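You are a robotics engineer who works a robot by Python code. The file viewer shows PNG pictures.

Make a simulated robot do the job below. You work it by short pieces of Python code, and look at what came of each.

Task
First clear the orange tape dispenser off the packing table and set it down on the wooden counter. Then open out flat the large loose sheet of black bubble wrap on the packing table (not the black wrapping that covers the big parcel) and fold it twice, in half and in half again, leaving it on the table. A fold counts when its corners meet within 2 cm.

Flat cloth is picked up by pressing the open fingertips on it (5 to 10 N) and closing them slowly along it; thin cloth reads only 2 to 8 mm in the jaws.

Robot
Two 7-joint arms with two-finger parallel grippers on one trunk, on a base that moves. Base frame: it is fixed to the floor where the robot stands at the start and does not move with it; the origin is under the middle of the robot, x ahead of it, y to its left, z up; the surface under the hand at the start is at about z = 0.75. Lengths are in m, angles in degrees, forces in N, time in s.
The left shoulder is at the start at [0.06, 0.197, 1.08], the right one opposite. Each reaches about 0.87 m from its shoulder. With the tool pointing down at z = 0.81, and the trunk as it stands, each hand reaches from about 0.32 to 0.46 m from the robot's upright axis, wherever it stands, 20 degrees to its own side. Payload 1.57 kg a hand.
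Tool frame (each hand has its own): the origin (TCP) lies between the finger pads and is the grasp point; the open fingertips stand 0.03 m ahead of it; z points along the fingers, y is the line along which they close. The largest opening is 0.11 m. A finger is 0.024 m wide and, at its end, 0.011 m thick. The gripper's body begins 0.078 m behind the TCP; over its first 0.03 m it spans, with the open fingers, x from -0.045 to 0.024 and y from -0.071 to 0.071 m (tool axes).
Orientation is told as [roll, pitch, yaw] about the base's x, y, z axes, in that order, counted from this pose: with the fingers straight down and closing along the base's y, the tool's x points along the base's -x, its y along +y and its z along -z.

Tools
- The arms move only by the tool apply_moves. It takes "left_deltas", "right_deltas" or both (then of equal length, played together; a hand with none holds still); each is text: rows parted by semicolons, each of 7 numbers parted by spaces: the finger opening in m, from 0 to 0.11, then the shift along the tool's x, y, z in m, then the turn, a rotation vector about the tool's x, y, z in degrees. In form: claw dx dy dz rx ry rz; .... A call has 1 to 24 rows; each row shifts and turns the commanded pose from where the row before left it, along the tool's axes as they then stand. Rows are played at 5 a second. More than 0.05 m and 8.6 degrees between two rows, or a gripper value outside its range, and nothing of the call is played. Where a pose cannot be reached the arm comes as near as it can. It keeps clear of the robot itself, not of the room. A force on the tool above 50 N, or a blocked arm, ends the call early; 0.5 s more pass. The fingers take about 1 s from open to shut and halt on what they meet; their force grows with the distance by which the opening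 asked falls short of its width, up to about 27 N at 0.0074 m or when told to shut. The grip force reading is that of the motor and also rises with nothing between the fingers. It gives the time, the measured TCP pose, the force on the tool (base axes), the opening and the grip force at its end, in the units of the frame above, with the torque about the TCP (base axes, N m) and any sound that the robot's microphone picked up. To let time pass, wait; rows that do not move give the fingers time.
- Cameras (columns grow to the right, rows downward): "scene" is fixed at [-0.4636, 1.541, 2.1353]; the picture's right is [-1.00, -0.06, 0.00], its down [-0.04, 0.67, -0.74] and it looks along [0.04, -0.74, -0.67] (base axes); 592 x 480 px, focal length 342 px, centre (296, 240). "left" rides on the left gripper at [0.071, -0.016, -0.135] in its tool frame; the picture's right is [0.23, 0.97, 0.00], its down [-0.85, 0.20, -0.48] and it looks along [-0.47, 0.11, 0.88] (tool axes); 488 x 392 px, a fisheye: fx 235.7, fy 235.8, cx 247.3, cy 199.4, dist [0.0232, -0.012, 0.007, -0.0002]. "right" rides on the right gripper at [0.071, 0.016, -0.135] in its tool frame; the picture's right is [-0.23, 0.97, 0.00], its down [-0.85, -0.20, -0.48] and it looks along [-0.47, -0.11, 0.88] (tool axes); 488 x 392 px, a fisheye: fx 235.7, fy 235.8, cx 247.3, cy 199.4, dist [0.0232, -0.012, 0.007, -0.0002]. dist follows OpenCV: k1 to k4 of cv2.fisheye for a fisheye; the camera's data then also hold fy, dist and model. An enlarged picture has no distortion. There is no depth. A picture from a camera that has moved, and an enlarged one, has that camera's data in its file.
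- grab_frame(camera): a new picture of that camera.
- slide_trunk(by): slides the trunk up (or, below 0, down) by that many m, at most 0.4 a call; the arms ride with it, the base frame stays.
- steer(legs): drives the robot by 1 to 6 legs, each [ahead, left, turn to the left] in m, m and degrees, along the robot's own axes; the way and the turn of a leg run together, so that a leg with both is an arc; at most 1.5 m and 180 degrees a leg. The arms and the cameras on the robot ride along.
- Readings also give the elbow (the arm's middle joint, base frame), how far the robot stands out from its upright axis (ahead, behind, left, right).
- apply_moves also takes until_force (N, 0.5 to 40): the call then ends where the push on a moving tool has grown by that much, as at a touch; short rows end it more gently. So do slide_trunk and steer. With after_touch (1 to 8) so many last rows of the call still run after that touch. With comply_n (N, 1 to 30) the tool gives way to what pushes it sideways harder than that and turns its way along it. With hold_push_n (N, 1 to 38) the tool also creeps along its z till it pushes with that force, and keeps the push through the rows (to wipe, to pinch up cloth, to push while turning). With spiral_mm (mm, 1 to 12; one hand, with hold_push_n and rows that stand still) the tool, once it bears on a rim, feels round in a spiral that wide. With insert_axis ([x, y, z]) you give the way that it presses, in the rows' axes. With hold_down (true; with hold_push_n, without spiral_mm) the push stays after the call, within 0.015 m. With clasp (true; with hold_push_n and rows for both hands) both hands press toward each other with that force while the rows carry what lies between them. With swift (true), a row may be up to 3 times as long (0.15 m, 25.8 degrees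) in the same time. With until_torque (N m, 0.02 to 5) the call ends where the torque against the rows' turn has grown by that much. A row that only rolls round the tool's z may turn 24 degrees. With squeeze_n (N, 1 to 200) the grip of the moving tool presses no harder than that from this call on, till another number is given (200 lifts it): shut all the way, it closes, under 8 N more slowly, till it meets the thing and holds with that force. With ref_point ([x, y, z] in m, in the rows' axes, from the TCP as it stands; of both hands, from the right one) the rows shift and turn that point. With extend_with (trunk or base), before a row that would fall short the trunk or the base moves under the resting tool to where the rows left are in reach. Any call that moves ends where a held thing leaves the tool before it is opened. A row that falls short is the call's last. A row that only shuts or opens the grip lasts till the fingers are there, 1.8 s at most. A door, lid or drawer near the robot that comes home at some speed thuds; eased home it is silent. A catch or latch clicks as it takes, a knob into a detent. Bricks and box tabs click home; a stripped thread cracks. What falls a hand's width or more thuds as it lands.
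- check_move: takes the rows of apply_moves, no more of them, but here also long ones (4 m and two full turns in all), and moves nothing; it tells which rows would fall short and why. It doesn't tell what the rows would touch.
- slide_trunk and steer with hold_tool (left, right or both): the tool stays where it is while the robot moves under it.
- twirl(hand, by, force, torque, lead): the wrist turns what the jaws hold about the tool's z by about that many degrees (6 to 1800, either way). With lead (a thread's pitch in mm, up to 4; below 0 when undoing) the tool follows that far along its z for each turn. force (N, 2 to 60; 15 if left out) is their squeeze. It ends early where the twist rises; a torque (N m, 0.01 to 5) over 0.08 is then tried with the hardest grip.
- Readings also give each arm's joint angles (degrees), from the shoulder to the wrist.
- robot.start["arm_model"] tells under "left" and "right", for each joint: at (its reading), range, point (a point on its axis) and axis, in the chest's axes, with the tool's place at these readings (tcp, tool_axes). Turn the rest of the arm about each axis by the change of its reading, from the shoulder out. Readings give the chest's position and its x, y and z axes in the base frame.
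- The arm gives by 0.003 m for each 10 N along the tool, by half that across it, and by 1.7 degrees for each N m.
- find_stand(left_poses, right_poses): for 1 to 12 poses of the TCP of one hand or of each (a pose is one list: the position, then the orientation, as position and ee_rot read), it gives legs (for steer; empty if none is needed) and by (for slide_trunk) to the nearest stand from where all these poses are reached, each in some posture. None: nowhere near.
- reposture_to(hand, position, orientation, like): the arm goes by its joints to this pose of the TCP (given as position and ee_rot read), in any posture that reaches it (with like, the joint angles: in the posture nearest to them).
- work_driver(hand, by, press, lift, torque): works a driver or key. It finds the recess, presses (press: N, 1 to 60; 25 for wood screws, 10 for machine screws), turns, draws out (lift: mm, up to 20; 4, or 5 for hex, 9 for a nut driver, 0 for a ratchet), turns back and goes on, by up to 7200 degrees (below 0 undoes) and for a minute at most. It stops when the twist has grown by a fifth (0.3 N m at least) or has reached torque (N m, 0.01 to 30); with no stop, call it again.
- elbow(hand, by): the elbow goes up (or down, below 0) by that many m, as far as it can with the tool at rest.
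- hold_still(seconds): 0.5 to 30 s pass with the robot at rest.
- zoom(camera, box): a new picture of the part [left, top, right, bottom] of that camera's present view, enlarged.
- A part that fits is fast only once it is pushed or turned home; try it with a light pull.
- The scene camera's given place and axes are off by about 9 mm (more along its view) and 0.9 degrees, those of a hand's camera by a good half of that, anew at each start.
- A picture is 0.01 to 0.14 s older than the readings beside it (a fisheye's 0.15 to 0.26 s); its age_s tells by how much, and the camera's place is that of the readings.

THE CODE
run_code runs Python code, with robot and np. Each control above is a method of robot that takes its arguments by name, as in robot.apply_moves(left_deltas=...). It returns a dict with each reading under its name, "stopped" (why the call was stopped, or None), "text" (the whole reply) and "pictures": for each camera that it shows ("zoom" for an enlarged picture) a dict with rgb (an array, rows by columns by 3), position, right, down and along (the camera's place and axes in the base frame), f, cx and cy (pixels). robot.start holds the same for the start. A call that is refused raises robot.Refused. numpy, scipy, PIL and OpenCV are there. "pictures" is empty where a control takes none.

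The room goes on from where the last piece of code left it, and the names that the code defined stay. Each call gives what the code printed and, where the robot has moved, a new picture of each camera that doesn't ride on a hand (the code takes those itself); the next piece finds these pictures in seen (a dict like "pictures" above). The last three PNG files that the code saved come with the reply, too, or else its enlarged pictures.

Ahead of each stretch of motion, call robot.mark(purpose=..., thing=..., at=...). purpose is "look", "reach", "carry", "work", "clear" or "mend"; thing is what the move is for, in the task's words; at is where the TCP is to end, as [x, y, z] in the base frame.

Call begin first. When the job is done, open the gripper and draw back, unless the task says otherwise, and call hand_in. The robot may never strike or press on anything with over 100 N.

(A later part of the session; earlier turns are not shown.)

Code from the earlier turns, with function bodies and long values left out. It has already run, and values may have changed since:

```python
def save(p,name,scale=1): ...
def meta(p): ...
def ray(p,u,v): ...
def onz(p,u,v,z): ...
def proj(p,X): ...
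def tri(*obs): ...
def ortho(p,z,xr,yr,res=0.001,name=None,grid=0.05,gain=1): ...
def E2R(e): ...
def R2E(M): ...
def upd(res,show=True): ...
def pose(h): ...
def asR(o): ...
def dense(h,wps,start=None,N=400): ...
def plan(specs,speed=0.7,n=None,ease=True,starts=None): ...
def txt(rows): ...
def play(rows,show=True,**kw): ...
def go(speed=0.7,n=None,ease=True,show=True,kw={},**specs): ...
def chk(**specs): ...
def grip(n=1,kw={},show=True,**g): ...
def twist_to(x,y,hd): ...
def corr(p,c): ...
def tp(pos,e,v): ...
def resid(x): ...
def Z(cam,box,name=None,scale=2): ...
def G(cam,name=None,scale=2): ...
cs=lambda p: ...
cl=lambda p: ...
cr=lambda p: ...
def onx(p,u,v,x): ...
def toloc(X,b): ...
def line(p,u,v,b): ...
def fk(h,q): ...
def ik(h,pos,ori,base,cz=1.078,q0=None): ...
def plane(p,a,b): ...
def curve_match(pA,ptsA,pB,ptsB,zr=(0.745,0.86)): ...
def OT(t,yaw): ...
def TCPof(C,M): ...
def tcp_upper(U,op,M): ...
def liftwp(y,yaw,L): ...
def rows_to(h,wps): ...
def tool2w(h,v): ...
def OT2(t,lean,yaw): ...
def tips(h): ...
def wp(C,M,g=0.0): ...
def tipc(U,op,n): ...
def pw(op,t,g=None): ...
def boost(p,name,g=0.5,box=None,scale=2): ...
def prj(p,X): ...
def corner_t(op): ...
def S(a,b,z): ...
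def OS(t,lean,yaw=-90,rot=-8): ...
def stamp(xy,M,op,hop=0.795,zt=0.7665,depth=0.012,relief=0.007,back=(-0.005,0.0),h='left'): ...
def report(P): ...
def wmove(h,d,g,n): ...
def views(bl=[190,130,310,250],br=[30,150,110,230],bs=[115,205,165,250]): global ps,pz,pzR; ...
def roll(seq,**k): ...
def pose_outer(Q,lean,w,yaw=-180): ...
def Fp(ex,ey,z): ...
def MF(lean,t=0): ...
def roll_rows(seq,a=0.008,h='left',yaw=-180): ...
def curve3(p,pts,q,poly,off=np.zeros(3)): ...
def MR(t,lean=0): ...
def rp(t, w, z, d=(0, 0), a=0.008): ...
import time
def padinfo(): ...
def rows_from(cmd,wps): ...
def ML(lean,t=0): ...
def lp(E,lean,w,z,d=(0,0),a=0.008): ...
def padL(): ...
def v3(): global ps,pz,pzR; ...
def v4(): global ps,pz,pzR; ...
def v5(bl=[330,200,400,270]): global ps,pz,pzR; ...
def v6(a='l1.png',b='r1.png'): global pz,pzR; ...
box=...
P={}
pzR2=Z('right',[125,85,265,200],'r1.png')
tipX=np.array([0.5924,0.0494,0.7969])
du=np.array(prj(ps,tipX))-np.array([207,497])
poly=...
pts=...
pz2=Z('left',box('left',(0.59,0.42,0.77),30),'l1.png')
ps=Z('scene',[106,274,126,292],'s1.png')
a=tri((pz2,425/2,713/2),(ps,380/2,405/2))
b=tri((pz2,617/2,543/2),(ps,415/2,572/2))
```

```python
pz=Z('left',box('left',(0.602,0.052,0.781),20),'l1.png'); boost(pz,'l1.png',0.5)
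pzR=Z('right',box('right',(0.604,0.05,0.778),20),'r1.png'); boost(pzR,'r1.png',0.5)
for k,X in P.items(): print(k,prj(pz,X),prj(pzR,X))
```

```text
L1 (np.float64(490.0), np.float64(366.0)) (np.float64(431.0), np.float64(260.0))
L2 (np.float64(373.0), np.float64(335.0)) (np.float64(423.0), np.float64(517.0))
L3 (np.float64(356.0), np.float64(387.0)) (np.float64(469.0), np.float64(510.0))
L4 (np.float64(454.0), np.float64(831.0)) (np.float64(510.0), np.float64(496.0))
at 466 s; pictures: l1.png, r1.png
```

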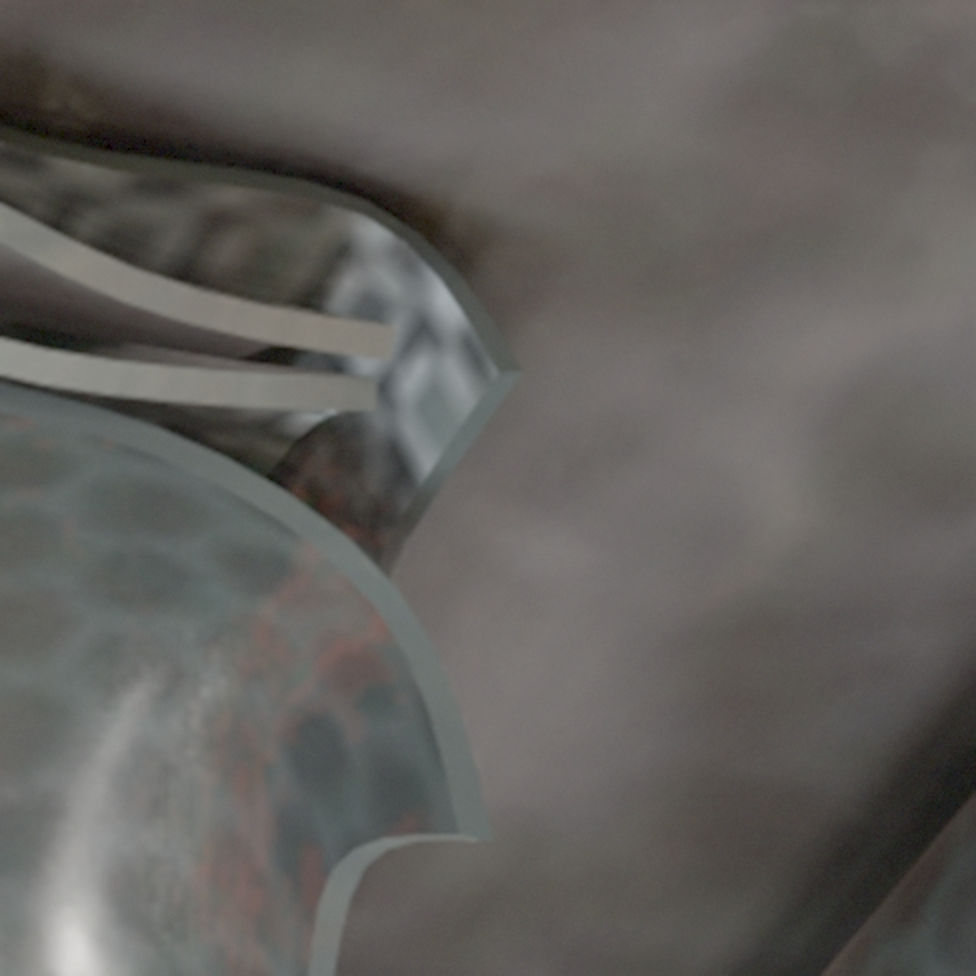

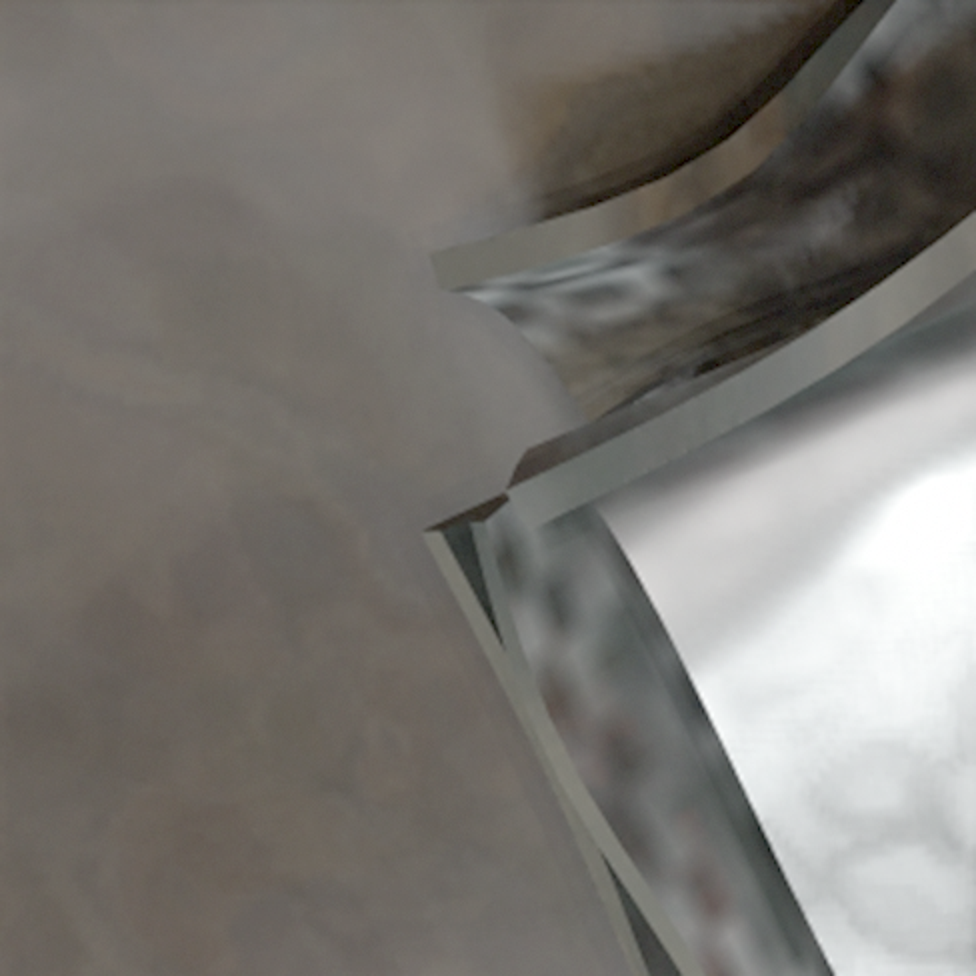

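```python
O={'L1':((510,372),(436,271)),'L2':((391,342),(433,531)),'L3':((374,395),(479,522)),'L4':((475,838),(520,510))}
P={}
for k,(a,b) in O.items():
    X,e=tri((pz,a[0]/2,a[1]/2),(pzR,b[0]/2,b[1]/2)); P[k]=X; print(k,X,e)
report(P)
```

```text
L1 [0.6095 0.0427 0.7672] [0.0009, 0.0009]
L2 [0.6135 0.0569 0.7729] [0.0009, 0.0009]
L3 [0.6096 0.0565 0.7741] [0.0009, 0.0009]
L4 [0.5924 0.0493 0.7977] [0.001, 0.001]
{'L1': [0.6095, 0.0427, 0.7672], 'L2': [0.6135, 0.0569, 0.7729], 'L3': [0.6096, 0.0565, 0.7741], 'L4': [0.5924, 0.0493, 0.7977]}
L1 L2 [-0.4 -1.4 -0.6] plane 1.48  3D 1.58
L1 L3 [-0.  -1.4 -0.7] plane 1.38  3D 1.54
L1 L4 [ 1.7 -0.7 -3. ] plane 1.83  3D 3.56
L2 L3 [ 0.4  0.  -0.1] plane 0.39  3D 0.41
L2 L4 [ 2.1  0.8 -2.5] plane 2.24  3D 3.34
L3 L4 [ 1.7  0.7 -2.4] plane 1.86  3D 3.01
at 466 s; pictures: none, as the robot has not moved
```

```python
robot.mark(purpose="clear", thing="folded black bubble wrap", at=[0.47,-0.08,0.98])
specs={'left':[wp([0.635,0.215,0.875],OT2(-2,0,-178),0.06),wp([0.56,0.27,0.95],OT2(5,0,-178),0.09)],
       'right':[wp([0.485,0.035,0.885],MR(2),0.075),wp([0.47,-0.08,0.95],MR(5),0.09)]}
rows=plan(specs,speed=0.6)
t=robot.check_move(left_deltas=txt(rows['left']),right_deltas=txt(rows['right']))['text']; print(len(rows['left']),t[:400])
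if t.startswith('every'):
    res=play(rows); time.sleep(0.8); print(tips('left'),tips('right'))
    ps=Z('scene',[85,190,205,320],'s1.png'); boost(ps,'s1.png',0.7)
    ps2=Z('scene',[430,130,592,360],'s2.png')
    pz=Z('left',box('left',(0.604,0.05,0.778),22),'l1.png'); boost(pz,'l1.png',0.5)
```

```text
8 every row is in reach
t 468.6 stopped: None
  left [0.5567, 0.2697, 0.9784] [-0.1, 4.8, -178.4] F [-0.4, -0.4, 0.0] op 0.0897 gf 0.0 q [66.0, 25.4, 65.0, 112.9, -28.5, 54.0, -166.0]
  right [0.4668, -0.0791, 0.9804] [-4.9, 0.4, 93.0] F [-0.2, 0.4, -0.4] op 0.09 gf 0.1 q [56.9, 13.2, 88.0, 127.9, -21.2, 49.2, -48.7]
  base [0.1088, -0.0063, 0.1] chest [0.1098, -0.0095, 1.081]
   ["left joints allow a turn about the tool's z of: [30.0, -360.0]", "right joints allow a turn about the tool's z of: [230.0, -160.0]", 'stops so far: 1']
[0.55920789 0.26982243 0.94850526] [ 0.46936992 -0.07917428  0.95051037]
at 469 s; pictures: scene, s1.png, s2.png, l1.png
```

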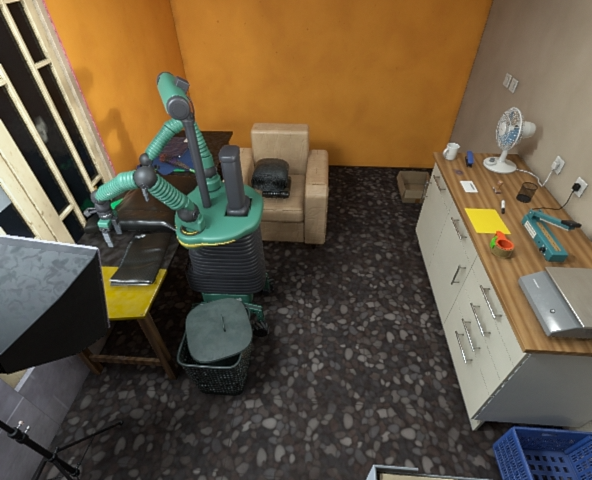

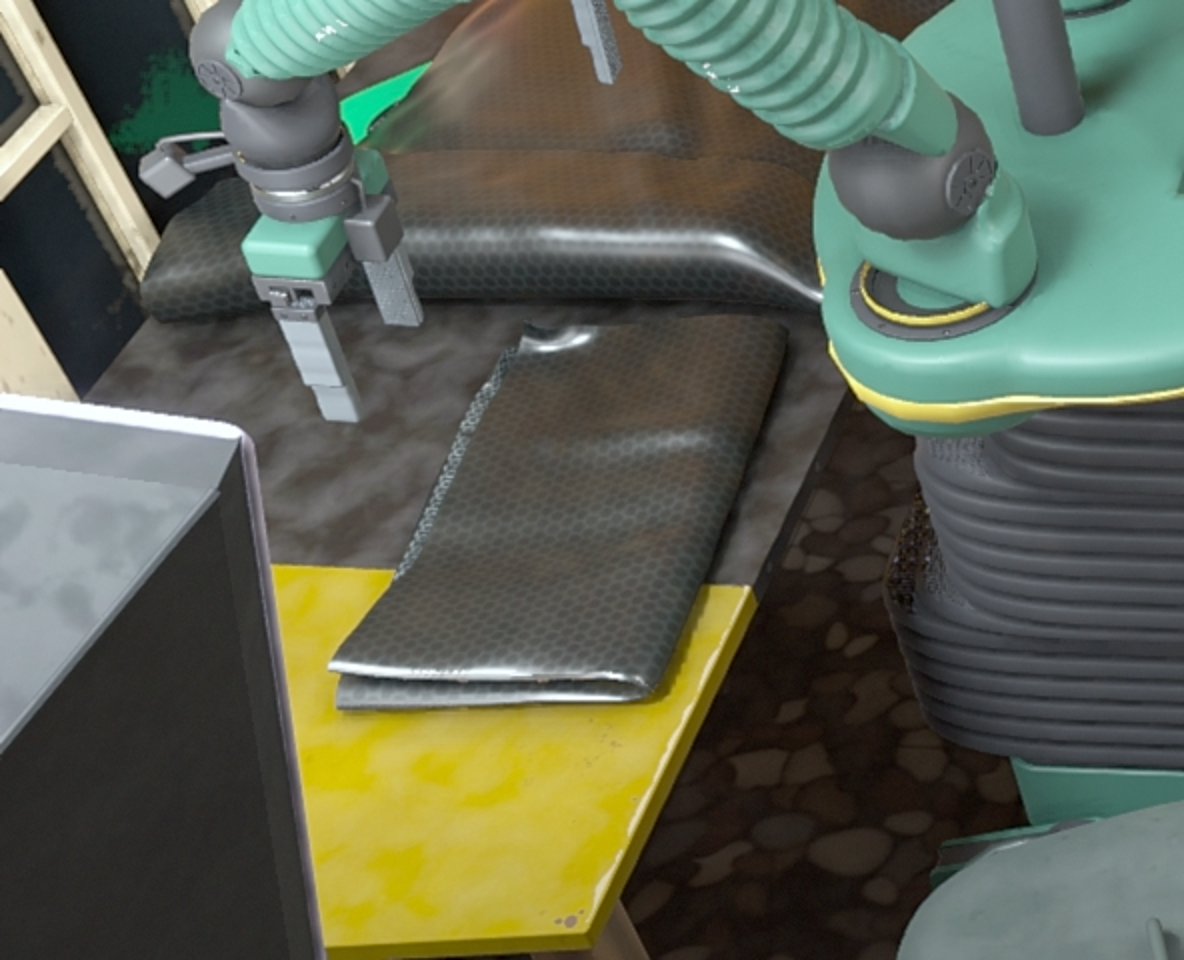

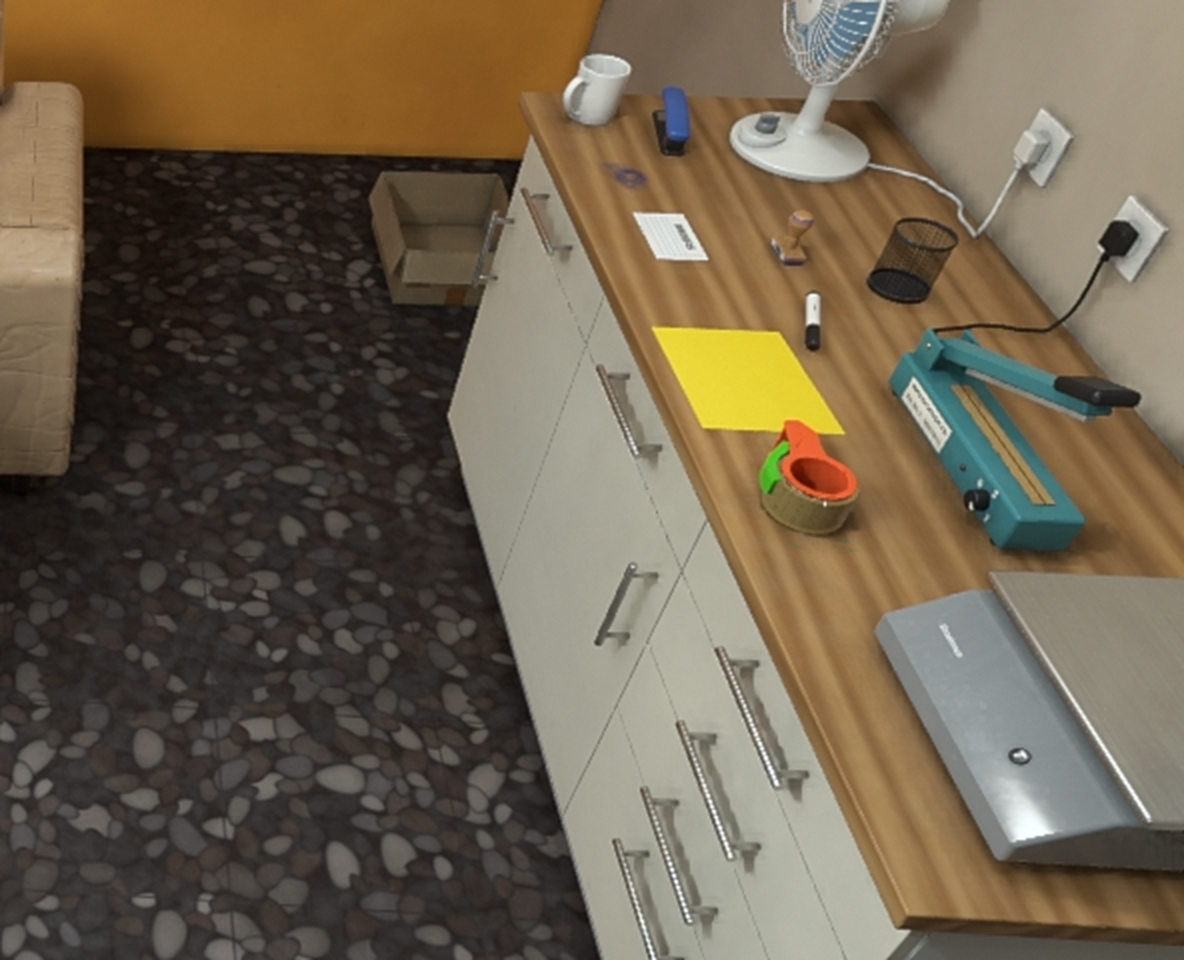

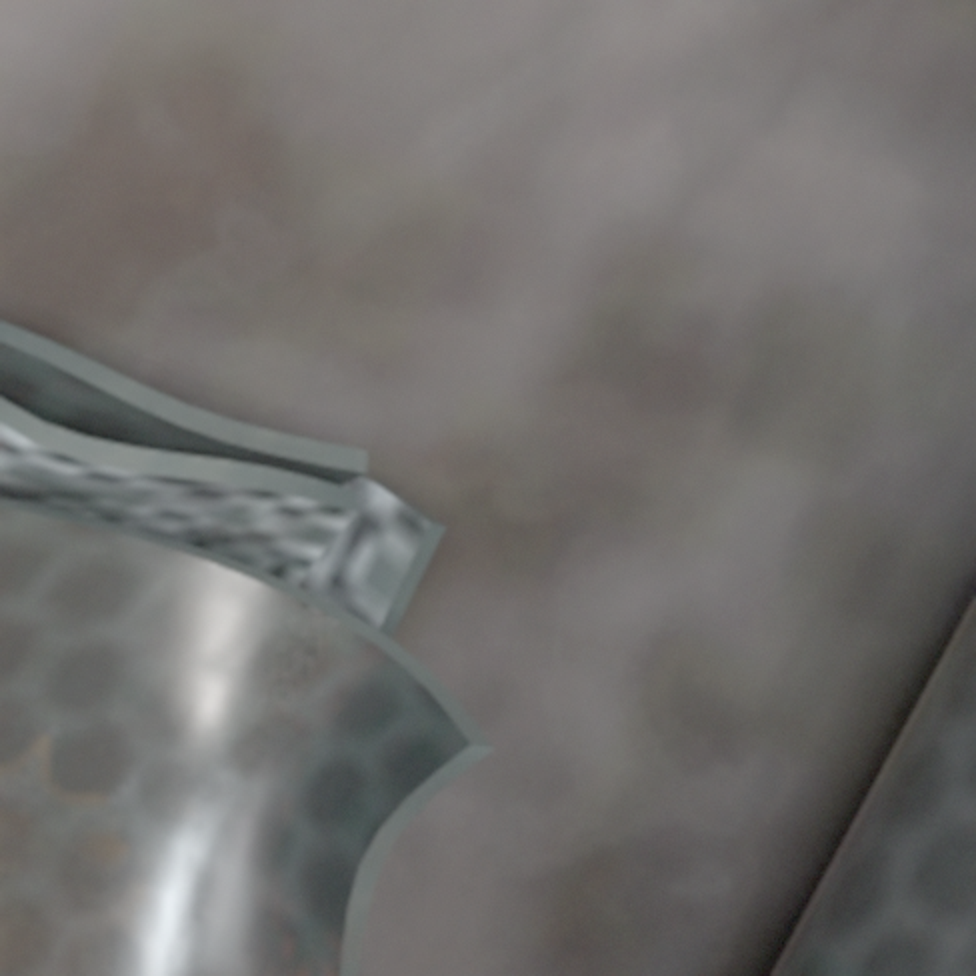

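Request:
hand_in()

```text
Handed in.
```

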